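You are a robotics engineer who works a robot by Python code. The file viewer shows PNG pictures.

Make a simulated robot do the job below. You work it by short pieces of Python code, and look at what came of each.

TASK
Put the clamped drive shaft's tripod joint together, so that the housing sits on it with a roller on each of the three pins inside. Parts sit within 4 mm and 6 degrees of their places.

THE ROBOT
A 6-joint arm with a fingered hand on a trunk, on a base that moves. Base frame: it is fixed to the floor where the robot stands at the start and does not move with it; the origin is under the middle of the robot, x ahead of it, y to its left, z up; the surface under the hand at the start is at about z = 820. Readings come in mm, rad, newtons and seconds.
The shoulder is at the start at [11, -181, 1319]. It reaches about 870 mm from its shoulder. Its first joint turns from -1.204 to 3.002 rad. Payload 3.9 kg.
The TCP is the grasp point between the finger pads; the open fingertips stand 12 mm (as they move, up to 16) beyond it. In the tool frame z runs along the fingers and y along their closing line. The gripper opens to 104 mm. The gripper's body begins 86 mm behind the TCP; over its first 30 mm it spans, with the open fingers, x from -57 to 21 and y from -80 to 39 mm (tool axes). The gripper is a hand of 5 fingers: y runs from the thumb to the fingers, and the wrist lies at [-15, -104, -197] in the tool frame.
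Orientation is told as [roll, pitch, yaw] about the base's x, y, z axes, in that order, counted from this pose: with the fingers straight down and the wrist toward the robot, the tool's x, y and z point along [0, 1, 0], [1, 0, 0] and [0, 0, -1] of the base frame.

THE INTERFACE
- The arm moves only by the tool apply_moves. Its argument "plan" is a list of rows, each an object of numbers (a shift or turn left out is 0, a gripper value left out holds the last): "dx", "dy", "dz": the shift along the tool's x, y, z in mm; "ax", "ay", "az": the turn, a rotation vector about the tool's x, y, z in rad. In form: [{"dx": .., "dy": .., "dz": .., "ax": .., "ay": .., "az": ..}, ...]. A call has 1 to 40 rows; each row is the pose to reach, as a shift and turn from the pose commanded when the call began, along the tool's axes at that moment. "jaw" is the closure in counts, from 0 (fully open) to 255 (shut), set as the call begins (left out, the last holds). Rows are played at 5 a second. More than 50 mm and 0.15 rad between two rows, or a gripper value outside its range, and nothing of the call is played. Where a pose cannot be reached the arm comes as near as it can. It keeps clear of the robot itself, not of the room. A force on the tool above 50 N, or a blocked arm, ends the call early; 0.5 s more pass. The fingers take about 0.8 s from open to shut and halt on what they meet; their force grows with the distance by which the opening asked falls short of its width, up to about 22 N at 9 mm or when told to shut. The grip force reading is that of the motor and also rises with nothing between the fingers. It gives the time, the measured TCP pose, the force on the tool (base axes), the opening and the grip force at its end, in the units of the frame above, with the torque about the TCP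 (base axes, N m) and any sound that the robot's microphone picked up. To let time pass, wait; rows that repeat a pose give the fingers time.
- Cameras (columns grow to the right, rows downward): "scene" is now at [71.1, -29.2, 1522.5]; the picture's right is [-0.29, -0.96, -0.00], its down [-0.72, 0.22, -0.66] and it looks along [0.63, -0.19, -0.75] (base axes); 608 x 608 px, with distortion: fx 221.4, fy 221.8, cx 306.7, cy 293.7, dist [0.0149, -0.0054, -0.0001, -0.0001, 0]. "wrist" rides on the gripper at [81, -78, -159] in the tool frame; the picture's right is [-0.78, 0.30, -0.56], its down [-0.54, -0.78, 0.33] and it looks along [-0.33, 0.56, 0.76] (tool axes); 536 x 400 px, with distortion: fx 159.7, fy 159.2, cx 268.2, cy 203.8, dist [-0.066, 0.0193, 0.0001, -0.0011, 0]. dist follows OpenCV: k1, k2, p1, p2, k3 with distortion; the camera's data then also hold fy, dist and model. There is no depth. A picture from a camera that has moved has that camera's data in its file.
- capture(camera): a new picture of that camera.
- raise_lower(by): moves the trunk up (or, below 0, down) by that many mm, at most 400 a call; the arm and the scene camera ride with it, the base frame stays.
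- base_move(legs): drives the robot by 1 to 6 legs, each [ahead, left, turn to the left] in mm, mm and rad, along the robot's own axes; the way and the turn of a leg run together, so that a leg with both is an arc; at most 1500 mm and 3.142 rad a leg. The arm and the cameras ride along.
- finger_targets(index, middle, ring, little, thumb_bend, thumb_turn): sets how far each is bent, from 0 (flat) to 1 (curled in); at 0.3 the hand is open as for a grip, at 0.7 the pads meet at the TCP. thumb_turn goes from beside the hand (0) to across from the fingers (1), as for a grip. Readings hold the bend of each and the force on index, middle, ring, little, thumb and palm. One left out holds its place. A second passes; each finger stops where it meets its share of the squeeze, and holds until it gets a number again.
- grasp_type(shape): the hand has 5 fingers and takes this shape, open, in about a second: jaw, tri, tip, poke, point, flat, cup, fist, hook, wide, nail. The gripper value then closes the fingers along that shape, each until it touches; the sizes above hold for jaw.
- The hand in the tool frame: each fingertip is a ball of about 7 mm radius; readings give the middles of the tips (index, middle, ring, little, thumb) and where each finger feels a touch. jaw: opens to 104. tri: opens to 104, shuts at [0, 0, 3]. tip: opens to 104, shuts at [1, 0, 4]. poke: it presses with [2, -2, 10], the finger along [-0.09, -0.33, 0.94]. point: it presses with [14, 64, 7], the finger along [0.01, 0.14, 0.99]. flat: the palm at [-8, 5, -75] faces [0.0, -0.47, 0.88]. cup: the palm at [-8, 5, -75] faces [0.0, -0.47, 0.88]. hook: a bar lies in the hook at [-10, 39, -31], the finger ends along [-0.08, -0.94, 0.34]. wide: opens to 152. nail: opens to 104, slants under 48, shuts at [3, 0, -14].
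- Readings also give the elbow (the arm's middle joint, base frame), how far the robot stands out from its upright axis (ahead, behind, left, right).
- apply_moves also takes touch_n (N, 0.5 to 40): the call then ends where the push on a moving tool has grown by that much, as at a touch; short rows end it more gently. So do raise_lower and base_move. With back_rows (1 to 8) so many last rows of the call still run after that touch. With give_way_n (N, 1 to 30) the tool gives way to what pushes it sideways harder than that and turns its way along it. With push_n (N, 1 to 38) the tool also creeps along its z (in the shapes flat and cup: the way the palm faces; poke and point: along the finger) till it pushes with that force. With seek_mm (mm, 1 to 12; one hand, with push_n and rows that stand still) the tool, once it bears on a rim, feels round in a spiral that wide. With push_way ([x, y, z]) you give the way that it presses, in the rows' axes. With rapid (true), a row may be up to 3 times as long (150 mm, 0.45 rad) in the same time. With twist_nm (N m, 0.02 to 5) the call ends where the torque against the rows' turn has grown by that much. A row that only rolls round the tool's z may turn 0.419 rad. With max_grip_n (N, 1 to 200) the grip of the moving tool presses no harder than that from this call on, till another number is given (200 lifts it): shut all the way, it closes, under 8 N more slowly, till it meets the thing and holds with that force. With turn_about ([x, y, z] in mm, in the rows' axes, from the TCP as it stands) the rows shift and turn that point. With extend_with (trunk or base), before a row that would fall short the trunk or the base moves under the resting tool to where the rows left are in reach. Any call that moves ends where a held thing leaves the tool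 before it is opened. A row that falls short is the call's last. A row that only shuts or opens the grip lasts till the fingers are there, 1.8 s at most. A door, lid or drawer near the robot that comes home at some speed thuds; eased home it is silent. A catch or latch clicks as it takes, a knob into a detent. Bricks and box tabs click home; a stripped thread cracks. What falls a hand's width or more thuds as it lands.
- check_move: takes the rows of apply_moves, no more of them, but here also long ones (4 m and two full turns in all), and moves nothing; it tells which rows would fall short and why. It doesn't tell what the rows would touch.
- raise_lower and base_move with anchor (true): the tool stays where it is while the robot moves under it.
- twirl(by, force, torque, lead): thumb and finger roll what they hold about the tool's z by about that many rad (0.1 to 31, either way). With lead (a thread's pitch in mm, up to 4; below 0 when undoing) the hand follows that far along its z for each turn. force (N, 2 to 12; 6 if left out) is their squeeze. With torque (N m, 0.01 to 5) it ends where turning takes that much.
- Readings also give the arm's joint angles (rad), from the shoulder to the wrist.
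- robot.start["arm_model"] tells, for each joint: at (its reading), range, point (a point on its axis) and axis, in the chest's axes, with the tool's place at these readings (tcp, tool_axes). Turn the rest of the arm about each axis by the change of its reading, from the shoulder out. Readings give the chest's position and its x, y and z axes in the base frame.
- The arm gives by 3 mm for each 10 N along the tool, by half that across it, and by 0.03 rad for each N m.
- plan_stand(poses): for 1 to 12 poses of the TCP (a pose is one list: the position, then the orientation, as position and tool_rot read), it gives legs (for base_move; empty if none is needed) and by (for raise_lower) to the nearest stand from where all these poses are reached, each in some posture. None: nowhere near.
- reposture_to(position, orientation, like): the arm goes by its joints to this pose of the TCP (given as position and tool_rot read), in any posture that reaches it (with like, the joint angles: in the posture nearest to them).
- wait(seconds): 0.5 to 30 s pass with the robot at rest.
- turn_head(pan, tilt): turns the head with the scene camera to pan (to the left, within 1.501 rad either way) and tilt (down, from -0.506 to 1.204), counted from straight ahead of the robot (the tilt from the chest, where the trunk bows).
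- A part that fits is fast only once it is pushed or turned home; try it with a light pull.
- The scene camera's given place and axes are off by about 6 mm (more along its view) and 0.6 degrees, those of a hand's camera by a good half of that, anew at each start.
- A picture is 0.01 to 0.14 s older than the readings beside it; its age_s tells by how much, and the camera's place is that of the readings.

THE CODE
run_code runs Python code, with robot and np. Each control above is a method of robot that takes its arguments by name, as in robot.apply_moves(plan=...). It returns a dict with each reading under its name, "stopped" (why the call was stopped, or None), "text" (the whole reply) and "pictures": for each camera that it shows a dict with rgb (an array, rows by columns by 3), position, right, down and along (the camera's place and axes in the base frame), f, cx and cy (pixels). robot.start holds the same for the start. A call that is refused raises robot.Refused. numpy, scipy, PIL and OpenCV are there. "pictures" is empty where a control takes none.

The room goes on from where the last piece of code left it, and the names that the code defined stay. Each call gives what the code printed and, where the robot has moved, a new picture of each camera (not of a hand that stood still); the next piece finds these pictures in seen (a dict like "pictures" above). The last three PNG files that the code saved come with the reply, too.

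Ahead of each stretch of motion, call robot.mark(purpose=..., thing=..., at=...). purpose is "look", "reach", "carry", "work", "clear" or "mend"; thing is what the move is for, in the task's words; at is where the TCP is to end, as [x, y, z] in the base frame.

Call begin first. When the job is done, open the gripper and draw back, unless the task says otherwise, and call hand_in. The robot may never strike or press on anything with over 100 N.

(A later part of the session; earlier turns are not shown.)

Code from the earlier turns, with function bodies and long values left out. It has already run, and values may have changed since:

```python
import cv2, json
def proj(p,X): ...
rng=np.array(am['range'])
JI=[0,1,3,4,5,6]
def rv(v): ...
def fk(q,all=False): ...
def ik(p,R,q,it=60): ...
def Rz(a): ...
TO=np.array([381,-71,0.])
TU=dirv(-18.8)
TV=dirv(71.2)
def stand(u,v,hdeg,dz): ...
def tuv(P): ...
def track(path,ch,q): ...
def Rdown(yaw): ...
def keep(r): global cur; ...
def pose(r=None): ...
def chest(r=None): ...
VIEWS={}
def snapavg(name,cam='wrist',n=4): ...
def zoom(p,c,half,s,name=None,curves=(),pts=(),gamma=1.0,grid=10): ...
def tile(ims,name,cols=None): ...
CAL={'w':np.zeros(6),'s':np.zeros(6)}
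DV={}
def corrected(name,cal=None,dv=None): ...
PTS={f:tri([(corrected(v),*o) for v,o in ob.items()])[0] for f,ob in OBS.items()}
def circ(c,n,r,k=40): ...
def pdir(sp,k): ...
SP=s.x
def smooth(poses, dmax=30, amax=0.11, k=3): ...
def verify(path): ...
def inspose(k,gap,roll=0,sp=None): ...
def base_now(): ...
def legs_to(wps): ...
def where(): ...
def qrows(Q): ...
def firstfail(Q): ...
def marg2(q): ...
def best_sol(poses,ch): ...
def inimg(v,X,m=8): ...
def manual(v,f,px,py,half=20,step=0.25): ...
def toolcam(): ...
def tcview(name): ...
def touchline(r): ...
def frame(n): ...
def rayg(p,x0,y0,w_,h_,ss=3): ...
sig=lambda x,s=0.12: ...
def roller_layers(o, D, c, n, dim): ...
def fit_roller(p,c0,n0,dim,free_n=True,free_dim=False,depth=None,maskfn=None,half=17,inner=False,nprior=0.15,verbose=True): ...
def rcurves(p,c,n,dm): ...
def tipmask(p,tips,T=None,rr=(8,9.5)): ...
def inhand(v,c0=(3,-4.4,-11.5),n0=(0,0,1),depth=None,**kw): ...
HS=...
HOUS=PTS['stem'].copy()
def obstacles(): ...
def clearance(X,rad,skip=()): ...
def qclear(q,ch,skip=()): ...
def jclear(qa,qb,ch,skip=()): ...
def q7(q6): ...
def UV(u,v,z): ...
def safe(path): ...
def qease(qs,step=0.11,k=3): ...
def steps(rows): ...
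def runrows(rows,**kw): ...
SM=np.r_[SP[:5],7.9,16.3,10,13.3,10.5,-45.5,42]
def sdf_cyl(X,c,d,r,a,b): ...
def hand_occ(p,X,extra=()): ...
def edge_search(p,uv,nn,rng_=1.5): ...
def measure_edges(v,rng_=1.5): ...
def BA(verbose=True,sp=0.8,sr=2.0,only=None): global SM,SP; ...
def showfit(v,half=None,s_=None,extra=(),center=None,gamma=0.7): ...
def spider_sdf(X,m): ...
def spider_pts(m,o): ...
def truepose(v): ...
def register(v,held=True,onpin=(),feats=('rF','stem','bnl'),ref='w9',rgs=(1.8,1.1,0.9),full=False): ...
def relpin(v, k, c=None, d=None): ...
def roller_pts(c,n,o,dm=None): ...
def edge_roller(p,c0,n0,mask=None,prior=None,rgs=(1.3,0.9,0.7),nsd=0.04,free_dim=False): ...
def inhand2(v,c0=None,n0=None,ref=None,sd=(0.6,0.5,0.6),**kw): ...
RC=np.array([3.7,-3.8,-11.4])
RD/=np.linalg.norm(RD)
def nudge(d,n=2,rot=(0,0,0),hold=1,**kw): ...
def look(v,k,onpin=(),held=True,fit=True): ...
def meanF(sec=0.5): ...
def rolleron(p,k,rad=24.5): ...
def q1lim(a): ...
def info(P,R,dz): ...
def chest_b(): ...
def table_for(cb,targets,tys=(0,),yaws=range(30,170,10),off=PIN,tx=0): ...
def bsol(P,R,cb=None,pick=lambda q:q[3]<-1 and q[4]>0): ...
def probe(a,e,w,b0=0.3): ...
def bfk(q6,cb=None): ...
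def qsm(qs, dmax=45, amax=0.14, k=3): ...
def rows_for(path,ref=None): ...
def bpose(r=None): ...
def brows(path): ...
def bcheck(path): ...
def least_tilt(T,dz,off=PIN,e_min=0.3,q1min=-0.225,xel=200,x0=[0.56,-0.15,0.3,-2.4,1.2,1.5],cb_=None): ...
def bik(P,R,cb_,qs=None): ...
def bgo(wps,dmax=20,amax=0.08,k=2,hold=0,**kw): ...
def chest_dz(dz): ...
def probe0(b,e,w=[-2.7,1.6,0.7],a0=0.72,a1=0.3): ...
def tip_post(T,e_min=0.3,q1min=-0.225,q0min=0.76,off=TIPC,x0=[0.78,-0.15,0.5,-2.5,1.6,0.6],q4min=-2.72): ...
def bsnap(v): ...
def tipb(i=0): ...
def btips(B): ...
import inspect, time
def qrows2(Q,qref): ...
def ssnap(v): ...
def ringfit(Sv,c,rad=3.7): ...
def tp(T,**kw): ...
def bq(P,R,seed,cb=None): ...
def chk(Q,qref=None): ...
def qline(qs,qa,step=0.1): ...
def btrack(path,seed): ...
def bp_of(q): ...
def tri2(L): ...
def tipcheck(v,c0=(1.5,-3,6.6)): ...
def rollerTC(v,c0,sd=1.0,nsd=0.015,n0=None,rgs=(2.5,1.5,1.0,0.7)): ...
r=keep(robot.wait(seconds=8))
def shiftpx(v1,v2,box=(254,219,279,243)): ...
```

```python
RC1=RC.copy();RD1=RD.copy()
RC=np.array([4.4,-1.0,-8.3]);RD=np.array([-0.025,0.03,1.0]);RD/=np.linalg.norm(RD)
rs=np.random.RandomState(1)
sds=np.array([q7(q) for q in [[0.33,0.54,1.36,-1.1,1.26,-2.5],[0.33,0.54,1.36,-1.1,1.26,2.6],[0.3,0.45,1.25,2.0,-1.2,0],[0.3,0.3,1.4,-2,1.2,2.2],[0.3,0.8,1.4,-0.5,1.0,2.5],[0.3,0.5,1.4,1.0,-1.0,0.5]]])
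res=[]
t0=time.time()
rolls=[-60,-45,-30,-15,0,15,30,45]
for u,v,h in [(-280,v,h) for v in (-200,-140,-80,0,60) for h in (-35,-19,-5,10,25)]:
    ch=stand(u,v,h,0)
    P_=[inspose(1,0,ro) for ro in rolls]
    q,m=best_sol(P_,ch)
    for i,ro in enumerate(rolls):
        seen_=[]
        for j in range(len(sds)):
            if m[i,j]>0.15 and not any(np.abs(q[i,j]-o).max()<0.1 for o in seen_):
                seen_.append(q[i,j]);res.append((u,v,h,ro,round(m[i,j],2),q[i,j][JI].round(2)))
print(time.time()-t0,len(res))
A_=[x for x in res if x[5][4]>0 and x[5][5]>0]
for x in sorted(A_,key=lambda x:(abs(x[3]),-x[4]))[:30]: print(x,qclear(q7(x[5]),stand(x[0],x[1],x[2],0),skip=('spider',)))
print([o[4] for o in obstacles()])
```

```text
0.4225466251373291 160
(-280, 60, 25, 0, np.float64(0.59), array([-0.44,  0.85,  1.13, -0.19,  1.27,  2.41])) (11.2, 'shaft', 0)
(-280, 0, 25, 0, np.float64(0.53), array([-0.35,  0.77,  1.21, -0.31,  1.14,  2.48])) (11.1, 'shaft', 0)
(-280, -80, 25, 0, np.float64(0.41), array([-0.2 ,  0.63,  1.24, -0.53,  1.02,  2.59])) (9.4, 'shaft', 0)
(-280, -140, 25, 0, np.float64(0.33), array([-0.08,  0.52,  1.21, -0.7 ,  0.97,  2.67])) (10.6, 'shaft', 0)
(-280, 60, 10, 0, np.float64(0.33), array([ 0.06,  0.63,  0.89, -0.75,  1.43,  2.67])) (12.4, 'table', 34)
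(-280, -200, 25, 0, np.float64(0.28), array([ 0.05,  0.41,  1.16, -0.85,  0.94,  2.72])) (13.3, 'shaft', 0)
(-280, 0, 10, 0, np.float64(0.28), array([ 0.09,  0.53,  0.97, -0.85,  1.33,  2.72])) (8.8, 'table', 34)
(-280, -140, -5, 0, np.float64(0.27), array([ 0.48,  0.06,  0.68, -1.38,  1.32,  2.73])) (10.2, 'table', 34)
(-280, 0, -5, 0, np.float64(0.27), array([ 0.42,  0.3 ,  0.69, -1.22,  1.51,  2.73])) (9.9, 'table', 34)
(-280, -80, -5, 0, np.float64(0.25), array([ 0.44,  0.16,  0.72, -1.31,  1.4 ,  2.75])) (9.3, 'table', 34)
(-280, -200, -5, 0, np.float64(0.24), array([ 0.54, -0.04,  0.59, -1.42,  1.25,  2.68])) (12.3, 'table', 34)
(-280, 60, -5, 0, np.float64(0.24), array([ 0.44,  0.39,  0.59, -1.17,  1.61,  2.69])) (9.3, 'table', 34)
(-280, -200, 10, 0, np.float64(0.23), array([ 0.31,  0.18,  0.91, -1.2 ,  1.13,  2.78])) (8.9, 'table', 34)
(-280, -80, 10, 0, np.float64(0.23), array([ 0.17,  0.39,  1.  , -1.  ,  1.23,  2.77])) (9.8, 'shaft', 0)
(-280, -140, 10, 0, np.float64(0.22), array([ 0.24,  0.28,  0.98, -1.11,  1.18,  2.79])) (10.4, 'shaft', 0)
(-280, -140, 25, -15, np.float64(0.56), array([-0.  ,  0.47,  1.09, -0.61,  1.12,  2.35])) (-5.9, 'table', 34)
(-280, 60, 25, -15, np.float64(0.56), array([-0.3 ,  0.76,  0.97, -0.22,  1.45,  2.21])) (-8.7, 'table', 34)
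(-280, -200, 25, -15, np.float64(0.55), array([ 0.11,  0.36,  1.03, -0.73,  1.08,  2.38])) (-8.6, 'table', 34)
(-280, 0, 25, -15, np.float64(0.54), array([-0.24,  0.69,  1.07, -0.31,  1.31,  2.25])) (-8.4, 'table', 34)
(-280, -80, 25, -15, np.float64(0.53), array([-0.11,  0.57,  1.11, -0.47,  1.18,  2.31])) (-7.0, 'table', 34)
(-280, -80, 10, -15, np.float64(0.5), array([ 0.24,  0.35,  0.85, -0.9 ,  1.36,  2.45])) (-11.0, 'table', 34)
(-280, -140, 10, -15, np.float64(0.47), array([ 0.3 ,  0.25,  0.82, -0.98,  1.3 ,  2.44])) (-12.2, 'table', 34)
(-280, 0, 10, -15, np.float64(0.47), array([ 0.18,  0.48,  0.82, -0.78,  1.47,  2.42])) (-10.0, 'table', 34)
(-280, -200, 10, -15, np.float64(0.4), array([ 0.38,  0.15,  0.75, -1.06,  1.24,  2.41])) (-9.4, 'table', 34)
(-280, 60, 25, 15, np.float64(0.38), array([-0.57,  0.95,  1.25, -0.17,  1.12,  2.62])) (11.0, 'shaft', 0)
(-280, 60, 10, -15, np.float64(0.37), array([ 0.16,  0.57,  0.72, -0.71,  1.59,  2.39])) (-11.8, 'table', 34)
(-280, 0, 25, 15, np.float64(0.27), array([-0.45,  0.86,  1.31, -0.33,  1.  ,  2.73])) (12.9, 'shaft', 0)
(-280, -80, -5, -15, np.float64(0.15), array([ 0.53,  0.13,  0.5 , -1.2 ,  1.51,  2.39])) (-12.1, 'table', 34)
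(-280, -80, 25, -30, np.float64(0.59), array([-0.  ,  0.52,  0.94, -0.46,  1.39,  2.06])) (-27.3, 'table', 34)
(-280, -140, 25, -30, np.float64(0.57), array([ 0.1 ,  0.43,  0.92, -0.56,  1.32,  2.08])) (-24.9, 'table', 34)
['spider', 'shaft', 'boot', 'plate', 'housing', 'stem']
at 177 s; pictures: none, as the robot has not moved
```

```python
STA=(-285,0,25)
def rel_to_stand(P,R,st):
    p=TO+st[0]*TU+st[1]*TV;Rb=Rz(np.radians(st[2]));return Rb.T@(P-np.r_[p[:2],0]),Rb.T@R
chA=stand(*STA,0);qi=q7([-0.35,0.77,1.21,-0.31,1.14,2.48])
for gap,up in ((-11,0),(0,0),(70,0),(80,40),(90,80)):
    P_,R_=inspose(1,gap);P_=P_+[0,0,up];Q,ok=track([(P_,R_)],chA,qi)
    print(gap,up,Q[0][JI].round(2),ok,qclear(Q[0],chA,skip=('spider','shaft')),qclear(Q[0],chA,skip=('spider','shaft','boot')),rel_to_stand(P_,R_,STA)[0].round(),tuv(P_).round())
    p_,R2,pts,ax=fk(Q[0],True);print('   joints z',[(tuv(chA[0]+chA[1]@x).round().tolist(),round((chA[0]+chA[1]@x)[2])) for x in pts[2:]])
P_,R_=inspose(1,80);Pb,Rb=rel_to_stand(P_+[0,0,40],R_,STA)
cb0=chest_b();print(cb0)
top=(np.array([-28.1,-6.7,1318.]),np.eye(3))
def cb_at(a):
    return cb0[0]*(1-a)+top[0]*a, rv(cv2.Rodrigues(cb0[1])[0].ravel()*(1-a))
q=qi
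for a in np.linspace(1,0,6):
    cb=cb_at(a);q,ok=ik(cb[1].T@(Pb-[0,0,368*(1-a)]-cb[0]),cb[1].T@Rb,q,100);print(round(a,1),ok,q[JI].round(2))
qlow=q[JI]
```

```text
-11 0 [-0.34  0.76  1.22 -0.33  1.12  2.49] True (9.8, 'boot', 10) (16.1, 'table', 34) [ 354. -362.  970.] [221. -16.]
   joints z [([-29.0, -325.0], 1083), ([44.0, -313.0], 1014), ([236.0, -239.0], 950), ([241.0, -184.0], 951)]
0 0 [-0.33  0.77  1.18 -0.32  1.15  2.49] True (15.9, 'table', 34) (15.9, 'table', 34) [ 351. -372.  970.] [226. -26.]
   joints z [([-25.0, -325.0], 1086), ([48.0, -316.0], 1016), ([241.0, -248.0], 950), ([246.0, -193.0], 951)]
70 0 [-0.22  0.81  0.88 -0.32  1.39  2.5 ] True (14.6, 'table', 34) (14.6, 'table', 34) [ 334. -440.  970.] [261. -86.]
   joints z [([2.0, -313.0], 1092), ([75.0, -329.0], 1023), ([276.0, -309.0], 950), ([281.0, -254.0], 951)]
80 40 [-0.37  0.94  1.06 -0.16  1.3   2.5 ] True (54.9, 'table', 34) (54.9, 'table', 34) [ 332. -450. 1010.] [266. -95.]
   joints z [([5.0, -347.0], 1126), ([82.0, -355.0], 1061), ([281.0, -317.0], 990), ([286.0, -263.0], 991)]
90 80 [-0.55  1.1   1.22  0.08  1.24  2.43] True (97.1, 'table', 34) (97.1, 'table', 34) [ 330. -460. 1050.] [ 271. -104.]
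   joints z [([17.0, -375.0], 1178), ([94.0, -377.0], 1113), ([286.0, -326.0], 1030), ([291.0, -271.0], 1031)]
(array([ 80.105,  -0.14 , 923.9  ]), array([[ 0.911,  0.002,  0.413],
       [-0.001,  1.   , -0.003],
       [-0.413,  0.002,  0.911]]))
1.0 True [-0.37  0.94  1.06 -0.16  1.3   2.5 ]
0.8 True [-0.44  1.01  1.17 -0.01  1.28  2.41]
0.6 True [-0.55  1.11  1.27  0.18  1.28  2.29]
0.4 True [-0.74  1.29  1.39  0.46  1.33  2.08]
0.2 False [-0.72  1.29  1.42  0.51  1.34  2.02]
0.0 False [-0.67  1.22  1.5   0.51  1.26  1.94]
at 177 s; pictures: none, as the robot has not moved
```

```python
qn=np.array(cur['joint angles'])[JI];P,R,_=bfk(qn);Pm,Rm=bpose();MB=P-Pm
end=(np.array([400,-270,420.]),Rdown(85))
wps=[(Pm,Rm),(Pm+[8,-2,22],Rm),(np.array([300,-160,330.]),Rdown(92)),end]
path=smooth(wps,dmax=26,amax=0.06,k=4)
Qd=btrack(path,qn);print(len(path),bcheck(path));print(np.round(Qd[::3],2))
q=q7(Qd[-1])
for a in np.linspace(0,1,6):
    cb=cb_at(a);q,ok=ik(cb[1].T@(end[0]+[0,0,368*a]-cb[0]),cb[1].T@end[1],q,100);print(round(a,1),ok,q[JI].round(2))
```

```text
15 (None, 'ok')
[[-0.06  0.21  1.48 -2.21  1.19  1.12]
 [-0.03  0.29  1.59 -2.16  1.26  1.25]
 [ 0.05  0.43  1.64 -2.05  1.32  1.38]
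 [ 0.13  0.58  1.62 -1.9   1.34  1.46]
 [ 0.23  0.7   1.57 -1.78  1.37  1.51]]
0.0 True [ 0.26  0.73  1.54 -1.75  1.38  1.5 ]
0.2 True [ 0.25  0.67  1.46 -1.81  1.42  1.48]
0.4 True [ 0.25  0.62  1.37 -1.86  1.45  1.44]
0.6 True [ 0.24  0.57  1.27 -1.92  1.47  1.41]
0.8 True [ 0.24  0.53  1.17 -1.97  1.48  1.36]
1.0 True [ 0.23  0.49  1.05 -2.01  1.48  1.31]
at 177 s; pictures: scene, wrist
```

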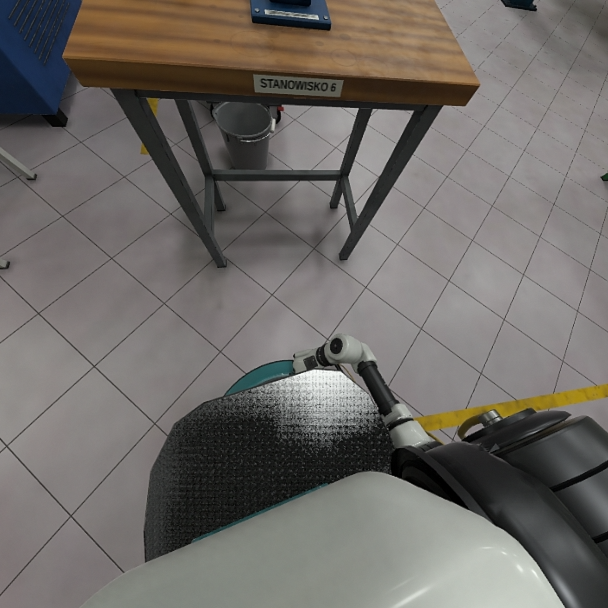

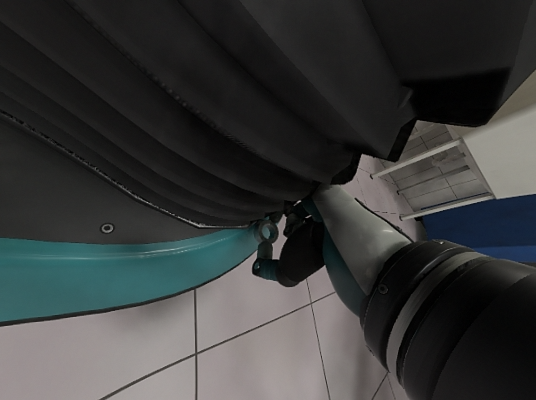

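```python
P_,R_=inspose(1,0,8)
robot.mark(purpose='carry', thing='recovered roller to the second pin', at=[float(t) for t in P_])
r=runrows(brows([(Pm+[6,-2,22],Rm)]*2))
c,n=rollerTC('w53',(4.4,-0.7,-8.2),sd=0.7,nsd=0.05)
print(shiftpx('w52','w53'))
```

```text
(np.float64(22.9), np.float64(0.0), 2)
stopped: None | clock: 177.7 | position: [-68.2, 78.9, 274.3] | tool_rot: [0.001, -0.009, 1.481] | contact_force: [1.0, 0.0, -0.1] | wrist_torque: [0.02, -0.03, 0.02] | gripper_width: 22.5 | finger_force: 5.2 | fingertips: [[3.0, 18.2, -12.6], [-9.7, -3.0, -56.7], [-25.2, -4.9, -64.0], [-37.2, -5.3, -69.0], [1.7, -20.7, -14.0]] | finger forces: [5.5, 0.1, 0.0, 0.1, 5.6, 0.0] | joint angles: [-0.073, 0.23, 0.0, 1.555, -2.213, 1.225, 1.176] | robot x, y, heading: [-277.6, 231.1, -0.179] | chest position: [-198.8, 216.6, 923.9]
['gripper_width: 22.5', 'finger_force: 5.2', 'finger forces: [5.5, 0.1, 0.0, 0.1, 5.6, 0.0]', 'fingertips: [[3.0, 18.2, -12.6], [-9.7, -3.0, -56.7], [-25.2, -4.9, -64.0], [-37.2, -5.3, -69.0], [1.7, -20.7, -14.0]]', 'touch: [[4.4, 13.9, -8.8], -, -, -, [4.2, -15.5, -9.1]]']
roller [ 3.46 -0.06 -6.8 ] [-0.046  0.029  0.999] [ 8.3 13.8 14.8 10.4] 76
tcp [ 233.2 -112.5  274.3] roller [ 229.7 -112.9  281.1]
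(0.898, array([0.233, 0.244]))
at 178 s; pictures: scene, wrist, z.png
```

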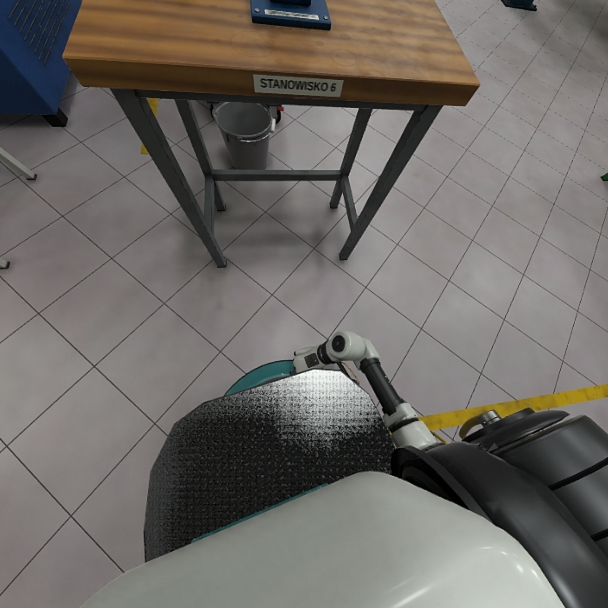

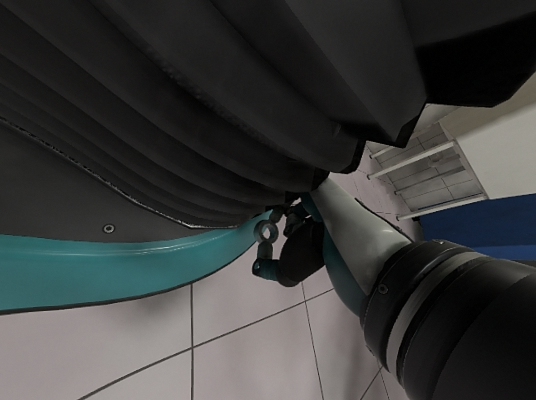

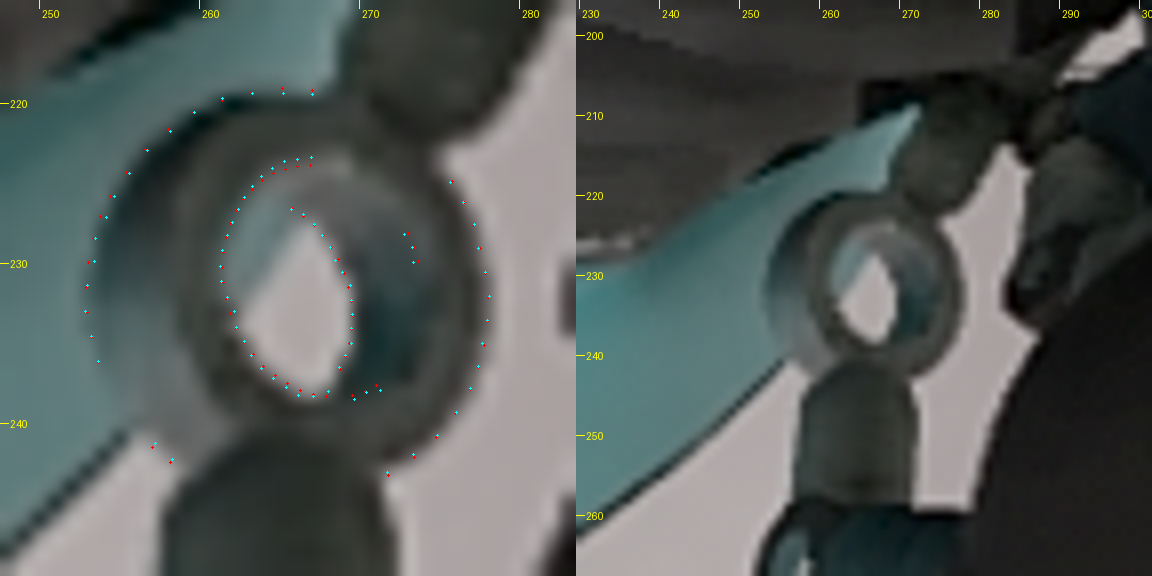

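```python
Pm,Rm=bpose()
wps=[(Pm,Rm),(np.array([300,-160,330.]),Rdown(92)),end]
path=smooth(wps,dmax=26,amax=0.06,k=4)
r=runrows(brows(path))
if r['stopped'] is None and cur['gripper_width']>20:
    r=keep(robot.raise_lower(by=368));print(r['text'])
c,n=rollerTC('w54',(4.2,-0.7,-7.8),sd=0.7,nsd=0.05)
```

```text
(np.float64(24.8), np.float64(0.017), 14)
stopped: None | clock: 181.1 | position: [69.4, -106.7, 419.2] | tool_rot: [0.002, 0.004, 1.307] | contact_force: [-0.5, -0.6, -0.5] | wrist_torque: [-0.03, 0.03, 0.01] | gripper_width: 22.5 | finger_force: 4.9 | fingertips: [[3.0, 18.2, -12.6], [-9.7, -3.0, -56.7], [-25.2, -4.9, -64.0], [-37.2, -5.3, -69.0], [1.7, -20.7, -14.0]] | finger forces: [5.7, 0.0, 0.1, 0.0, 5.9, 0.0] | joint angles: [0.264, 0.721, 0.0, 1.552, -1.768, 1.388, 1.52] | robot x, y, heading: [-277.6, 231.1, -0.179] | chest position: [-196.5, 216.1, 923.8]
['gripper_width: 22.5', 'finger_force: 4.9', 'finger forces: [5.7, 0.0, 0.1, 0.0, 5.9, 0.0]', 'fingertips: [[3.0, 18.2, -12.6], [-9.7, -3.0, -56.7], [-25.2, -4.9, -64.0], [-37.2, -5.3, -69.0], [1.7, -20.7, -14.0]]', 'touch: [[4.3, 13.2, -8.2], -, -, -, [4.2, -16.0, -9.2]]']
clock: 186.2
position: [69.1, -105.9, 785.5]
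tool_rot: [0.0, -0.005, 1.307]
contact_force: [-0.3, 0.1, -0.3]
wrist_torque: [0.03, -0.01, 0.03]
gripper_width: 22.4
finger_force: 5.2
shape: nail
bend: [0.72, 0.99, 1.0, 1.0, 0.5, 1.0]
finger forces: [5.8, 0.1, 0.1, 0.0, 5.8, 0.0]
fingertips: [[3.0, 18.2, -12.6], [-9.7, -3.0, -56.7], [-25.2, -4.9, -64.0], [-37.2, -5.3, -69.0], [1.7, -20.7, -14.0]]
touch: [[3.7, 13.5, -8.2], -, -, -, [3.7, -15.8, -8.6]]
joint angles: [0.246, 0.49, 0.0, 1.051, -2.016, 1.489, 1.312]
elbow: [-229.7, -115.9, 1039.1]
trunk travel left (down, up): [-420.0, 37.0]
robot x, y, heading: [-277.6, 231.1, -0.179]
stands out: [466.0, 320.0, 291.0, 478.0]
chest position: [-306.1, 234.7, 1316.2]
chest axes: [[0.9837, -0.1798, -0.0054], [0.1798, 0.9837, 0.0032], [0.0047, -0.0042, 1.0]]
head pan, tilt: [-0.298, 0.845]
stops so far: 1
roller [ 3.66 -0.27 -7.44] [-0.017  0.042  0.999] [ 8.3 13.8 14.8 10.4] 69
tcp [ 401.2 -269.9  785.5] roller [ 397.5 -269.9  792.9]
at 186 s; pictures: scene, wrist, z.png
```

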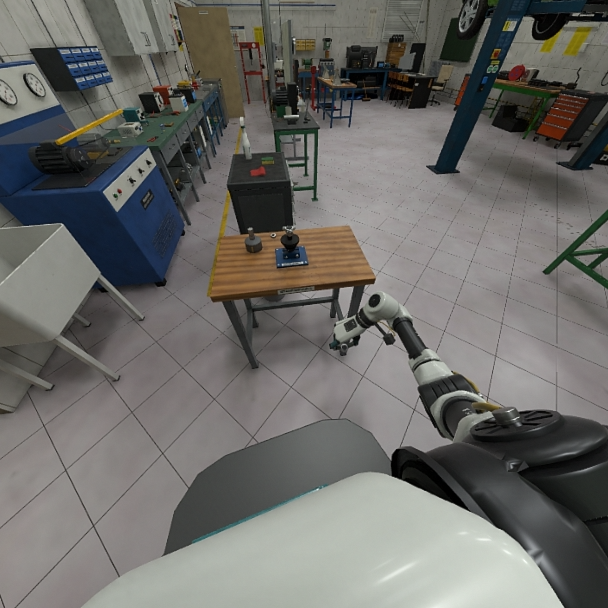

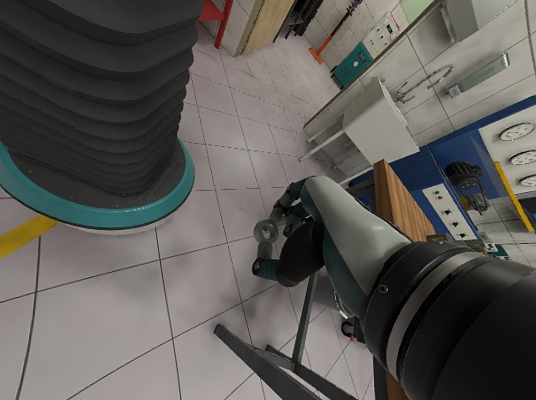

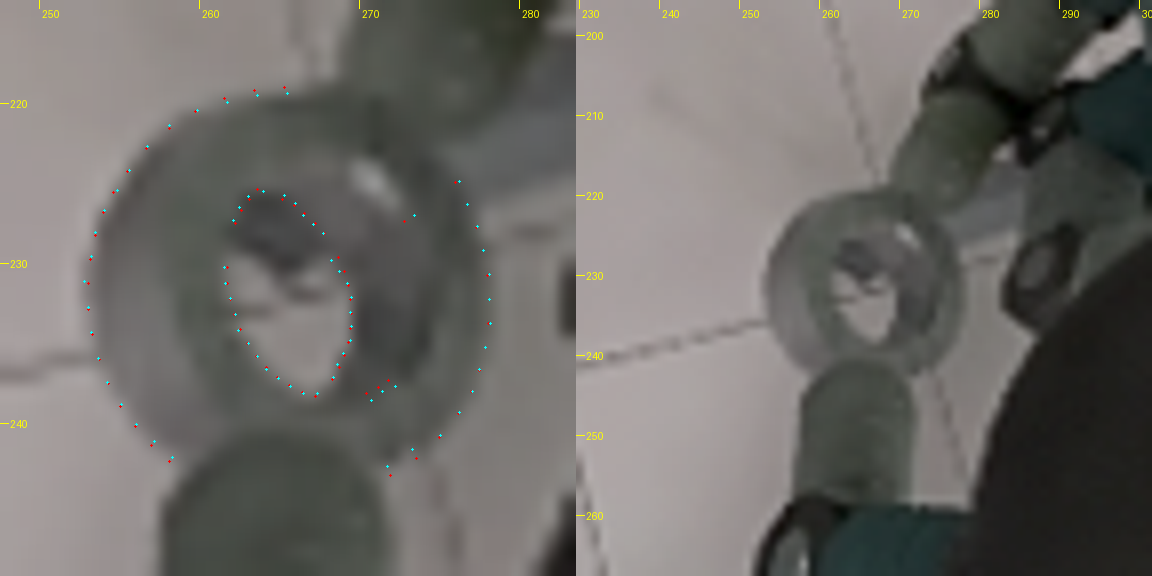

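```python
RC=np.array([3.8,-0.5,-7.7]);RD=np.array([-0.025,0.035,1.0]);RD/=np.linalg.norm(RD)
ROLL=8
chA=stand(*STA,-2);Rb_=Rz(np.radians(STA[2]));pb_=np.r_[(TO+STA[0]*TU+STA[1]*TV)[:2],0]
qn7=np.array(cur['joint angles']);cbn=chest_b()
for Pb,yaw in [((380,-430,1000),85),((380,-430,1000),70),((400,-400,1030),85),((360,-450,960),75)]:
    Pb=np.array(Pb,float);Pm,Rm=bpose()
    p1=smooth([(Pm,Rm),(Pb,Rdown(yaw))],dmax=30,amax=0.08,k=4)
    Q1,ok1=track(p1,cbn,qn7)
    Pw=pb_+Rb_@Pb;Rw=Rb_@Rdown(yaw)
    p2=smooth([(Pw,Rw),inspose(1,70,ROLL)],dmax=25,amax=0.1,k=3)
    Q2,ok2=track(p2,chA,Q1[-1])
    print(Pb,yaw,tuv(Pw).round(),ok1,len(p1),Q1[-1][JI].round(2),'|',ok2,len(p2),Q2[-1][JI].round(2),'margin',marg2(Q2).min().round(2),'step',np.abs(np.diff(Q2,axis=0)).max().round(2),min(qclear(q,chA) for q in Q2))
    print(Q2[::4][:,JI].round(2))
```

```text
[ 380. -430. 1000.] 85 [287. -47.] True 12 [ 0.32  1.    1.15 -1.58  1.79  1.41] | True 25 [-0.3   0.86  0.97 -0.32  1.31  2.63] margin 0.11 step 0.08 (28.6, 'table', 34)
[[ 0.31  0.99  1.15 -1.56  1.78  1.43]
 [ 0.36  0.94  0.92 -1.47  1.86  1.58]
 [ 0.39  0.9   0.7  -1.35  1.89  1.75]
 [ 0.35  0.88  0.54 -1.17  1.88  1.96]
 [ 0.2   0.86  0.55 -0.9   1.78  2.22]
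 [-0.07  0.85  0.75 -0.57  1.55  2.49]
 [-0.3   0.86  0.97 -0.32  1.31  2.63]]
[ 380. -430. 1000.] 70 [287. -47.] True 12 [ 0.14  1.1   1.27 -1.41  1.52  1.63] | True 24 [-0.3   0.86  0.97 -0.32  1.31  2.63] margin 0.33 step 0.07 (28.6, 'table', 34)
[[ 0.13  1.1   1.27 -1.39  1.52  1.66]
 [ 0.17  1.04  1.07 -1.29  1.61  1.79]
 [ 0.18  0.98  0.88 -1.15  1.66  1.94]
 [ 0.14  0.93  0.75 -0.97  1.67  2.13]
 [ 0.02  0.9   0.74 -0.74  1.6   2.34]
 [-0.18  0.87  0.86 -0.46  1.43  2.54]]
[ 400. -400. 1030.] 85 [281. -12.] True 13 [ 0.42  0.94  1.21 -1.63  1.85  1.53] | True 25 [-0.3   0.86  0.97 -0.32  1.31  2.63] margin 0.14 step 0.08 (28.6, 'table', 34)
[[ 0.41  0.94  1.22 -1.61  1.84  1.55]
 [ 0.41  0.92  1.01 -1.48  1.86  1.7 ]
 [ 0.38  0.9   0.8  -1.31  1.86  1.86]
 [ 0.31  0.88  0.67 -1.11  1.82  2.05]
 [ 0.15  0.87  0.66 -0.85  1.72  2.27]
 [-0.09  0.86  0.79 -0.55  1.52  2.5 ]
 [-0.3   0.86  0.97 -0.32  1.31  2.63]]
[ 360. -450.  960.] 75 [286. -76.] True 12 [ 0.1   1.08  1.17 -1.42  1.55  1.44] | True 24 [-0.3   0.86  0.97 -0.32  1.31  2.63] margin 0.21 step 0.08 (26.7, 'spider', 3)
[[ 0.09  1.07  1.17 -1.41  1.55  1.46]
 [ 0.19  0.99  0.94 -1.34  1.68  1.61]
 [ 0.26  0.93  0.72 -1.24  1.77  1.79]
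 [ 0.24  0.89  0.57 -1.07  1.78  2.01]
 [ 0.1   0.87  0.6  -0.81  1.69  2.28]
 [-0.15  0.86  0.82 -0.49  1.46  2.54]]
at 186 s; pictures: none, as the robot has not moved
```

```python
Pb=np.array([375,-450,1005.]);yaw=68
Pm,Rm=bpose();p1=smooth([(Pm,Rm),(Pb,Rdown(yaw))],dmax=30,amax=0.08,k=4)
Q1,ok1=track(p1,cbn,qn7);print(ok1,Q1[-1].round(2),bcheck(p1))
legs=legs_to([STA]);print(legs)
def arc_stands(legs,n=20):
    p,h=base_now();out=[]
    for a,l,t in legs:
        for i in range(n):
            p=p+Rz(h+t/n/2)[:2,:2]@np.array([a,l])/n;h+=t/n;out.append((p.copy(),h))
    return out
cl=[]
for p_,h_ in arc_stands(legs):
    ch=(np.r_[p_,0]+Rz(h_)@cbn[0],Rz(h_)@cbn[1]);cl.append((tuv(p_).round().tolist(),qclear(Q1[-1],ch)))
print(cl[::2],cl[-1])
```

```text
True [ 0.11  1.16  0.    1.24 -1.35  1.5   1.61] (None, 'ok')
[[364.33377657000943, -262.5265919735947, 0.6153323129985822]]
[([-701.0, 64.0], (305.6, 'table', 0)), ([-660.0, 46.0], (258.0, 'table', 0)), ([-617.0, 30.0], (218.4, 'table', 0)), ([-574.0, 17.0], (191.0, 'table', 0)), ([-531.0, 7.0], (180.1, 'table', 0)), ([-486.0, -0.0], (180.0, 'table', 0)), ([-442.0, -5.0], (145.1, 'spider', 12)), ([-397.0, -7.0], (102.7, 'spider', 3)), ([-352.0, -6.0], (62.2, 'spider', 2)), ([-307.0, -3.0], (46.3, 'spider', 2))] ([-285.0, -0.0], (51.3, 'spider', 2))
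at 186 s; pictures: scene, wrist
```

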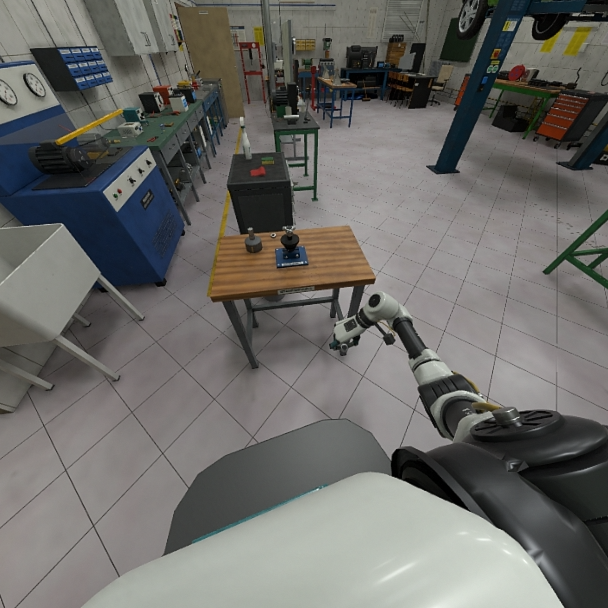

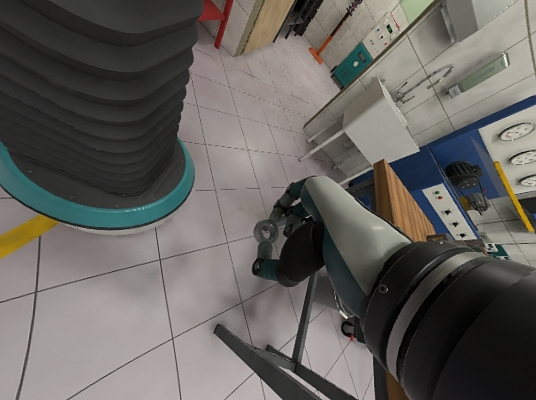

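```python
Pb=np.array([375,-450,1020.])
p1=smooth([(Pm,Rm),(Pb,Rdown(yaw))],dmax=30,amax=0.08,k=4)
r=runrows(brows(p1))
if r['stopped'] is None and cur['gripper_width']>20 and 'out of reach' not in r['text']:
    r=keep(robot.base_move(legs=legs_to([STA])));print(r['text']);where()
c,n=rollerTC('w55',(3.8,-0.5,-7.7),sd=0.7,nsd=0.05)
```

```text
(np.float64(29.7), np.float64(0.03), 13)
stopped: None | clock: 189.2 | position: [11.1, -278.0, 1022.1] | tool_rot: [-0.003, 0.009, 1.007] | contact_force: [-0.1, 0.2, -0.2] | wrist_torque: [-0.01, -0.03, -0.02] | gripper_width: 22.3 | finger_force: 5.4 | fingertips: [[1.9, 18.4, -13.4], [-9.7, -3.0, -56.7], [-25.2, -4.9, -64.0], [-37.2, -5.3, -69.0], [3.2, -20.4, -13.7]] | finger forces: [5.6, 0.0, 0.1, 0.0, 5.7, 0.1] | joint angles: [0.101, 1.199, 0.0, 1.293, -1.325, 1.489, 1.665] | robot x, y, heading: [-277.6, 231.1, -0.179] | chest position: [-306.7, 232.9, 1314.9]
['gripper_width: 22.3', 'finger_force: 5.4', 'finger forces: [5.6, 0.0, 0.1, 0.0, 5.7, 0.1]', 'fingertips: [[1.9, 18.4, -13.4], [-9.7, -3.0, -56.7], [-25.2, -4.9, -64.0], [-37.2, -5.3, -69.0], [3.2, -20.4, -13.7]]', 'touch: [[4.9, 14.6, -9.1], -, -, -, [5.5, -15.9, -9.3]]']
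clock: 192.3
position: [646.4, -226.2, 1022.7]
tool_rot: [-0.003, 0.01, 1.628]
contact_force: [0.2, -0.4, 0.4]
wrist_torque: [0.0, 0.02, -0.05]
gripper_width: 22.7
finger_force: 5.2
shape: nail
bend: [0.72, 0.99, 1.0, 1.0, 0.5, 1.0]
finger forces: [5.8, 0.0, 0.0, 0.0, 5.8, 0.1]
fingertips: [[1.9, 18.4, -13.4], [-9.7, -3.0, -56.7], [-25.2, -4.9, -64.0], [-37.2, -5.3, -69.0], [2.3, -21.1, -15.0]]
touch: [[4.0, 14.6, -9.1], -, -, -, [3.8, -16.2, -8.7]]
joint angles: [0.101, 1.199, 0.0, 1.293, -1.325, 1.489, 1.665]
elbow: [370.9, -398.6, 1200.8]
trunk travel left (down, up): [-419.0, 38.0]
robot x, y, heading: [117.8, 18.7, 0.44]
stands out: [442.0, 315.0, 284.0, 653.0]
chest position: [89.5, 4.9, 1317.3]
chest axes: [[0.9053, 0.4247, -0.0037], [-0.4247, 0.9053, 0.0035], [0.0049, -0.0016, 1.0]]
head pan, tilt: [-0.298, 0.845]
stops so far: 1
base u,v [-278.    0.] heading 25.2
roller [ 3.24 -0.2  -7.32] [-0.004  0.032  0.999] [ 8.3 13.8 14.8 10.4] 91
tcp [ 373.9 -446.7 1022.7] roller [ 370.9 -445.6 1030. ]
at 192 s; pictures: scene, wrist, z.png
```

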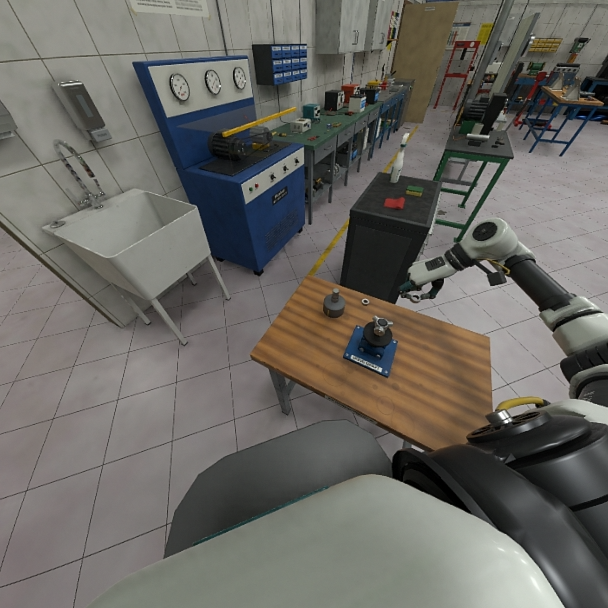

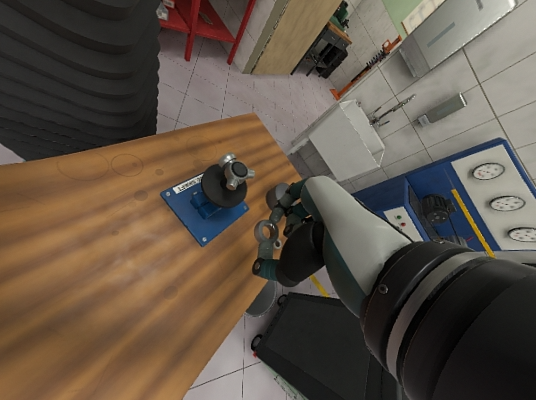

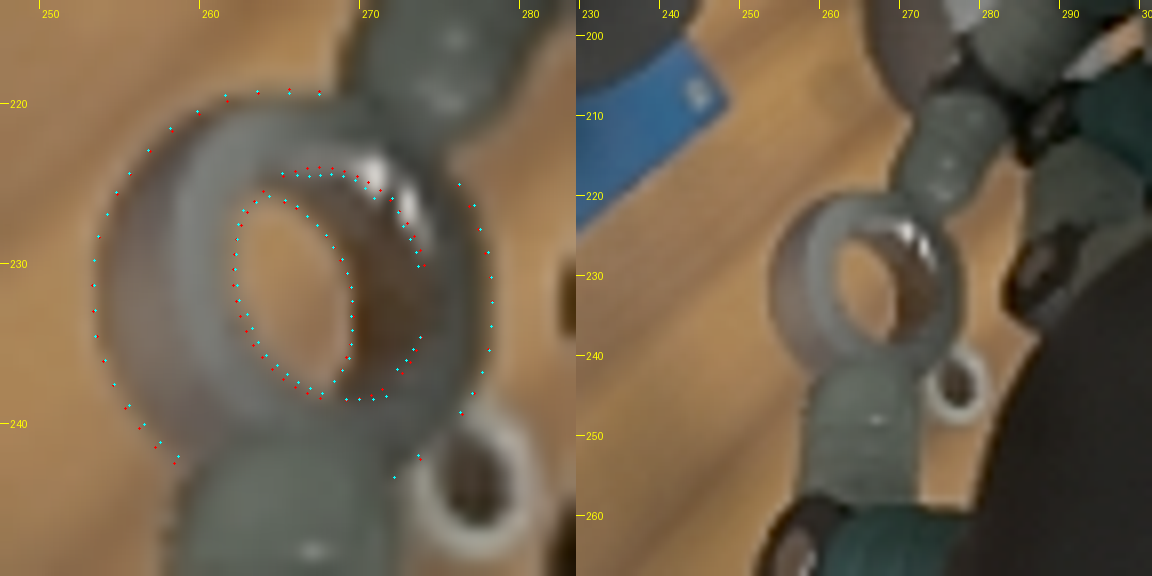

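```python
p=corrected('w55');X,T,K=spider_pts(SM,p['position']);c0=proj(p,SM[:3])[0]
im=zoom(p,c0,28,12,gamma=0.7,curves=[(proj(p,X),'red')]+[(a,'cyan') for a,b in rolleron(p,0)])
ims=[im]
for f in ('rF','stem','bnl'):
    if inimg('w55',PTS[f]): ims.append(zoom(p,proj(p,PTS[f])[0],14,12,gamma=0.7,pts=[proj(p,PTS[f])[0]]))
tile(ims,'z.png')
```

```text
at 192 s; pictures: none, as the robot has not moved
```

```python
ims=[i.resize((560,560)) for i in ims];tile(ims,'y.png',cols=2);print(len(ims),c0)
```

```text
4 [236.018 172.607]
at 192 s; pictures: y.png
```

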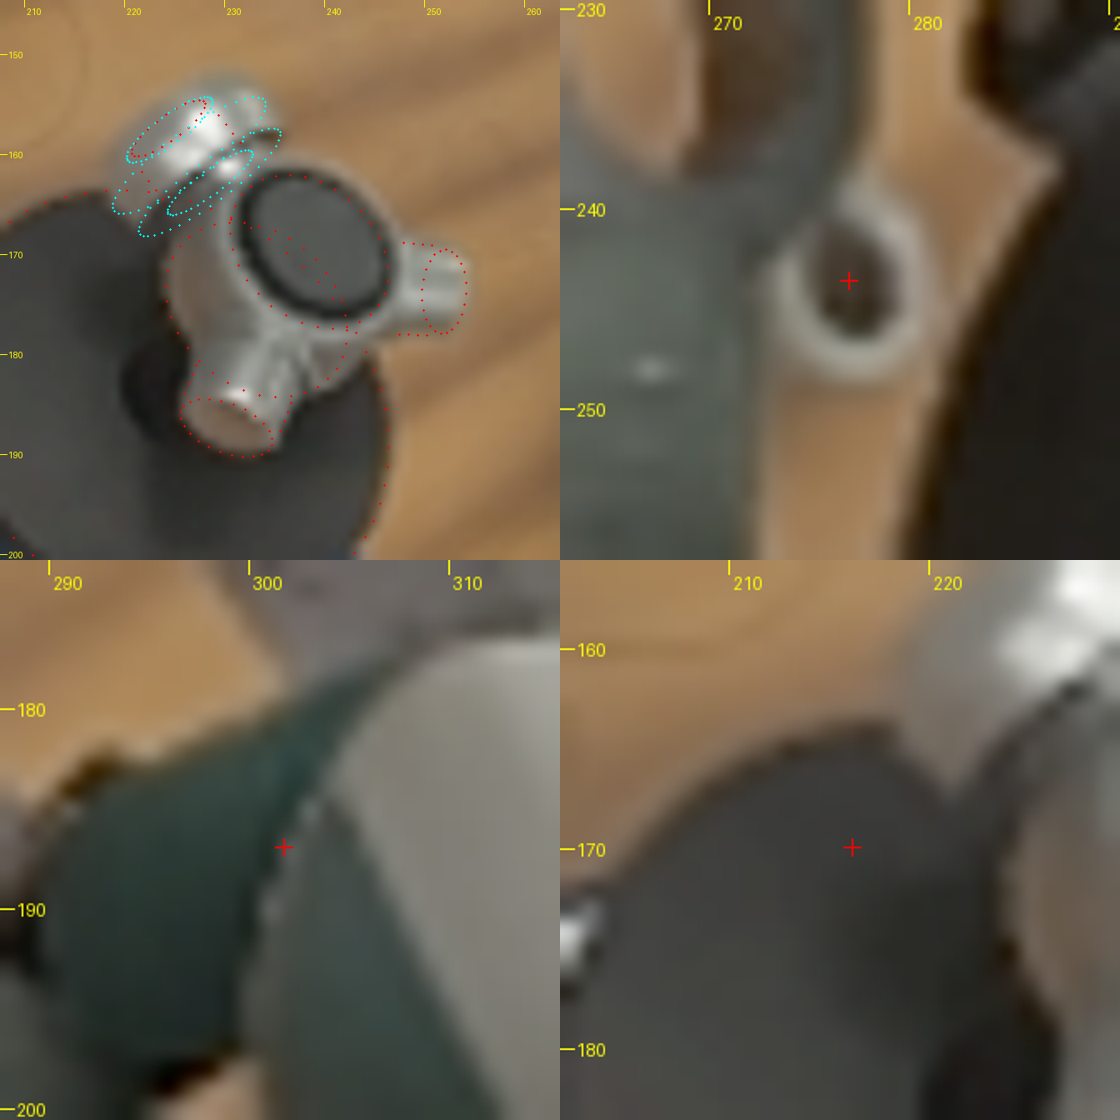

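```python
RC=np.array([4.1,-1.0,-8.8]);RD=np.array([-0.015,0.033,1.0]);RD/=np.linalg.norm(RD);RREF=RC.copy()
register('w55',held=True,onpin=(0,),feats=())
print(DV.keys());print(CAL);print(SM)
p2=smooth([pose(),inspose(1,85,ROLL),inspose(1,45,ROLL)],dmax=25,amax=0.1,k=4)
Q2=verify(p2);print(min(qclear(q,chest()) for q in Q2),len(p2))
```

```text
w55 edges 121 dv [-0.2  0.5  0.1  0.  -0.2 -0.4]
dict_keys(['s0', 's1', 'w0', 'w1', 'w2', 'w3', 'w4', 'w5', 'w11', 'w7b', 'w8', 'w9', 'w18', 'w19', 'w20', 'w21', 'w22', 'w23', 'w25', 'w55'])
{'w': array([-0.661, -1.286,  0.641, -0.136, 12.426, -8.262]), 's': array([6.423, 0.712, 7.514, 4.148, 0.074, 8.692])}
[ 580.689 -142.082  974.189  161.305   30.284    7.615   16.373    9.939   12.299   13.336  -46.112   42.738]
model ok True 26 26 margins [0.8  1.27 0.38 1.52 0.31 0.39] min|q5| 1.21 max step 0.09 end [-0.35  0.87  0.    1.09 -0.3   1.21  2.61]
every row is in reach
fingertips at the last pose, as now bent (base frame): [[617.0, -221.0, 968.0], [605.0, -268.0, 960.0], [602.0, -276.0, 944.0], [601.0, -281.0, 932.0], [580.0, -231.0, 974.0]]
(30.6, 'table', 34) 26
at 192 s; pictures: scene, wrist
```

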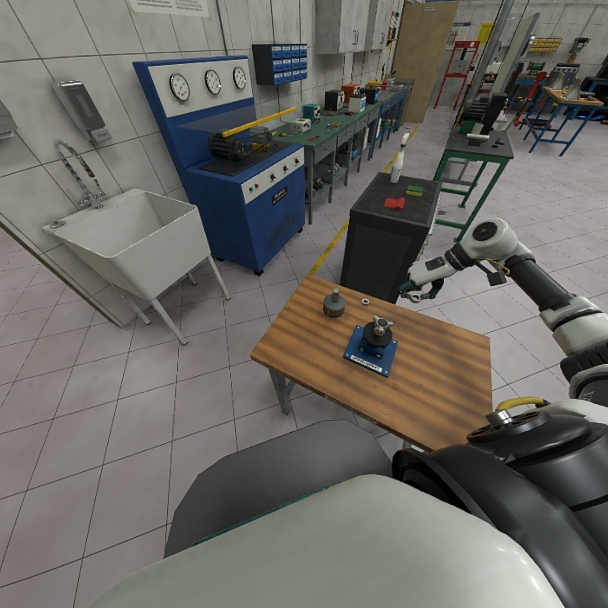

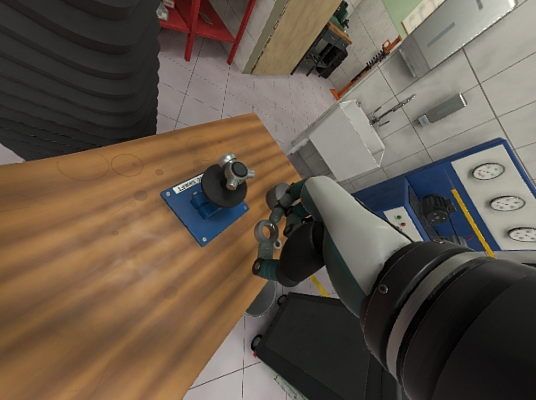

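```python
r=runrows(rows_for(p2));print('out of reach' in r['text'])
def look2(v,k,onpin,fit=True):
    snapavg(v);register(v,held=True,onpin=onpin,feats=())
    p=tcview(v)
    c,n,im=edge_roller(p,RC,RD,tipmask(p,VIEWS[v]['tips'],rr=(7.5,9)),lambda c:(c-RREF)/np.array([0.8,0.8,0.3]),rgs=(1.5,1.0,0.7),nsd=0.06) if fit else (RC,RD,None)
    o=relpin(v,k,c,n);p=corrected(v)
    ex=[(proj(p,circ(SP[:3]+SP[4]*pdir(SP,k),pdir(SP,k),7.3)),'lime')]
    cen=(proj(p,SP[:3])[0]+np.array([265,231]))/2;half=int(max(30,np.abs(cen-[265,231]).max()+20))
    tile(([im] if im else [])+[showfit(v,half=half,s_=max(4,360//half),center=cen,extra=ex)],'a.png');return o+(c,n)
o=look2('w56',1,(0,))
```

```text
(np.float64(9.9), np.float64(0.098), 26)
stopped: None | clock: 198.0 | position: [595.9, -212.8, 969.2] | tool_rot: [1.596, 0.138, 0.226] | contact_force: [0.7, 0.3, 0.0] | wrist_torque: [0.0, 0.01, 0.02] | gripper_width: 22.7 | finger_force: 5.4 | fingertips: [[2.0, 17.4, -13.7], [-9.7, -3.0, -56.7], [-25.2, -4.9, -64.0], [-37.2, -5.3, -69.0], [2.3, -20.9, -13.5]] | finger forces: [6.0, 0.0, 0.0, 0.0, 6.0, 0.0] | joint angles: [-0.387, 0.878, 0.0, 1.134, -0.265, 1.182, 2.597] | robot x, y, heading: [117.8, 18.6, 0.44] | chest position: [91.4, 4.8, 1315.9]
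['gripper_width: 22.7', 'finger_force: 5.4', 'finger forces: [6.0, 0.0, 0.0, 0.0, 6.0, 0.0]', 'fingertips: [[2.0, 17.4, -13.7], [-9.7, -3.0, -56.7], [-25.2, -4.9, -64.0], [-37.2, -5.3, -69.0], [2.3, -20.9, -13.5]]', 'touch: [[3.4, 14.0, -8.4], -, -, -, [4.1, -15.9, -9.8]]']
False
w56 edges 78 dv [ 0.4 -0.1  0.6  0.1  0.  -0.7]
roller [ 3.94 -1.39 -8.91] [0.041 0.049 0.998] [ 8.3 13.8 14.8 10.4] 76
pin end in tool [ 4.35 -1.05 41.99] axis [-0.021  0.029  0.999] | shift needed [ 1.47 -1.11  0.06] gap 45.77 axis err [-0.062 -0.02   0.001]
at 198 s; pictures: scene, wrist, a.png
```

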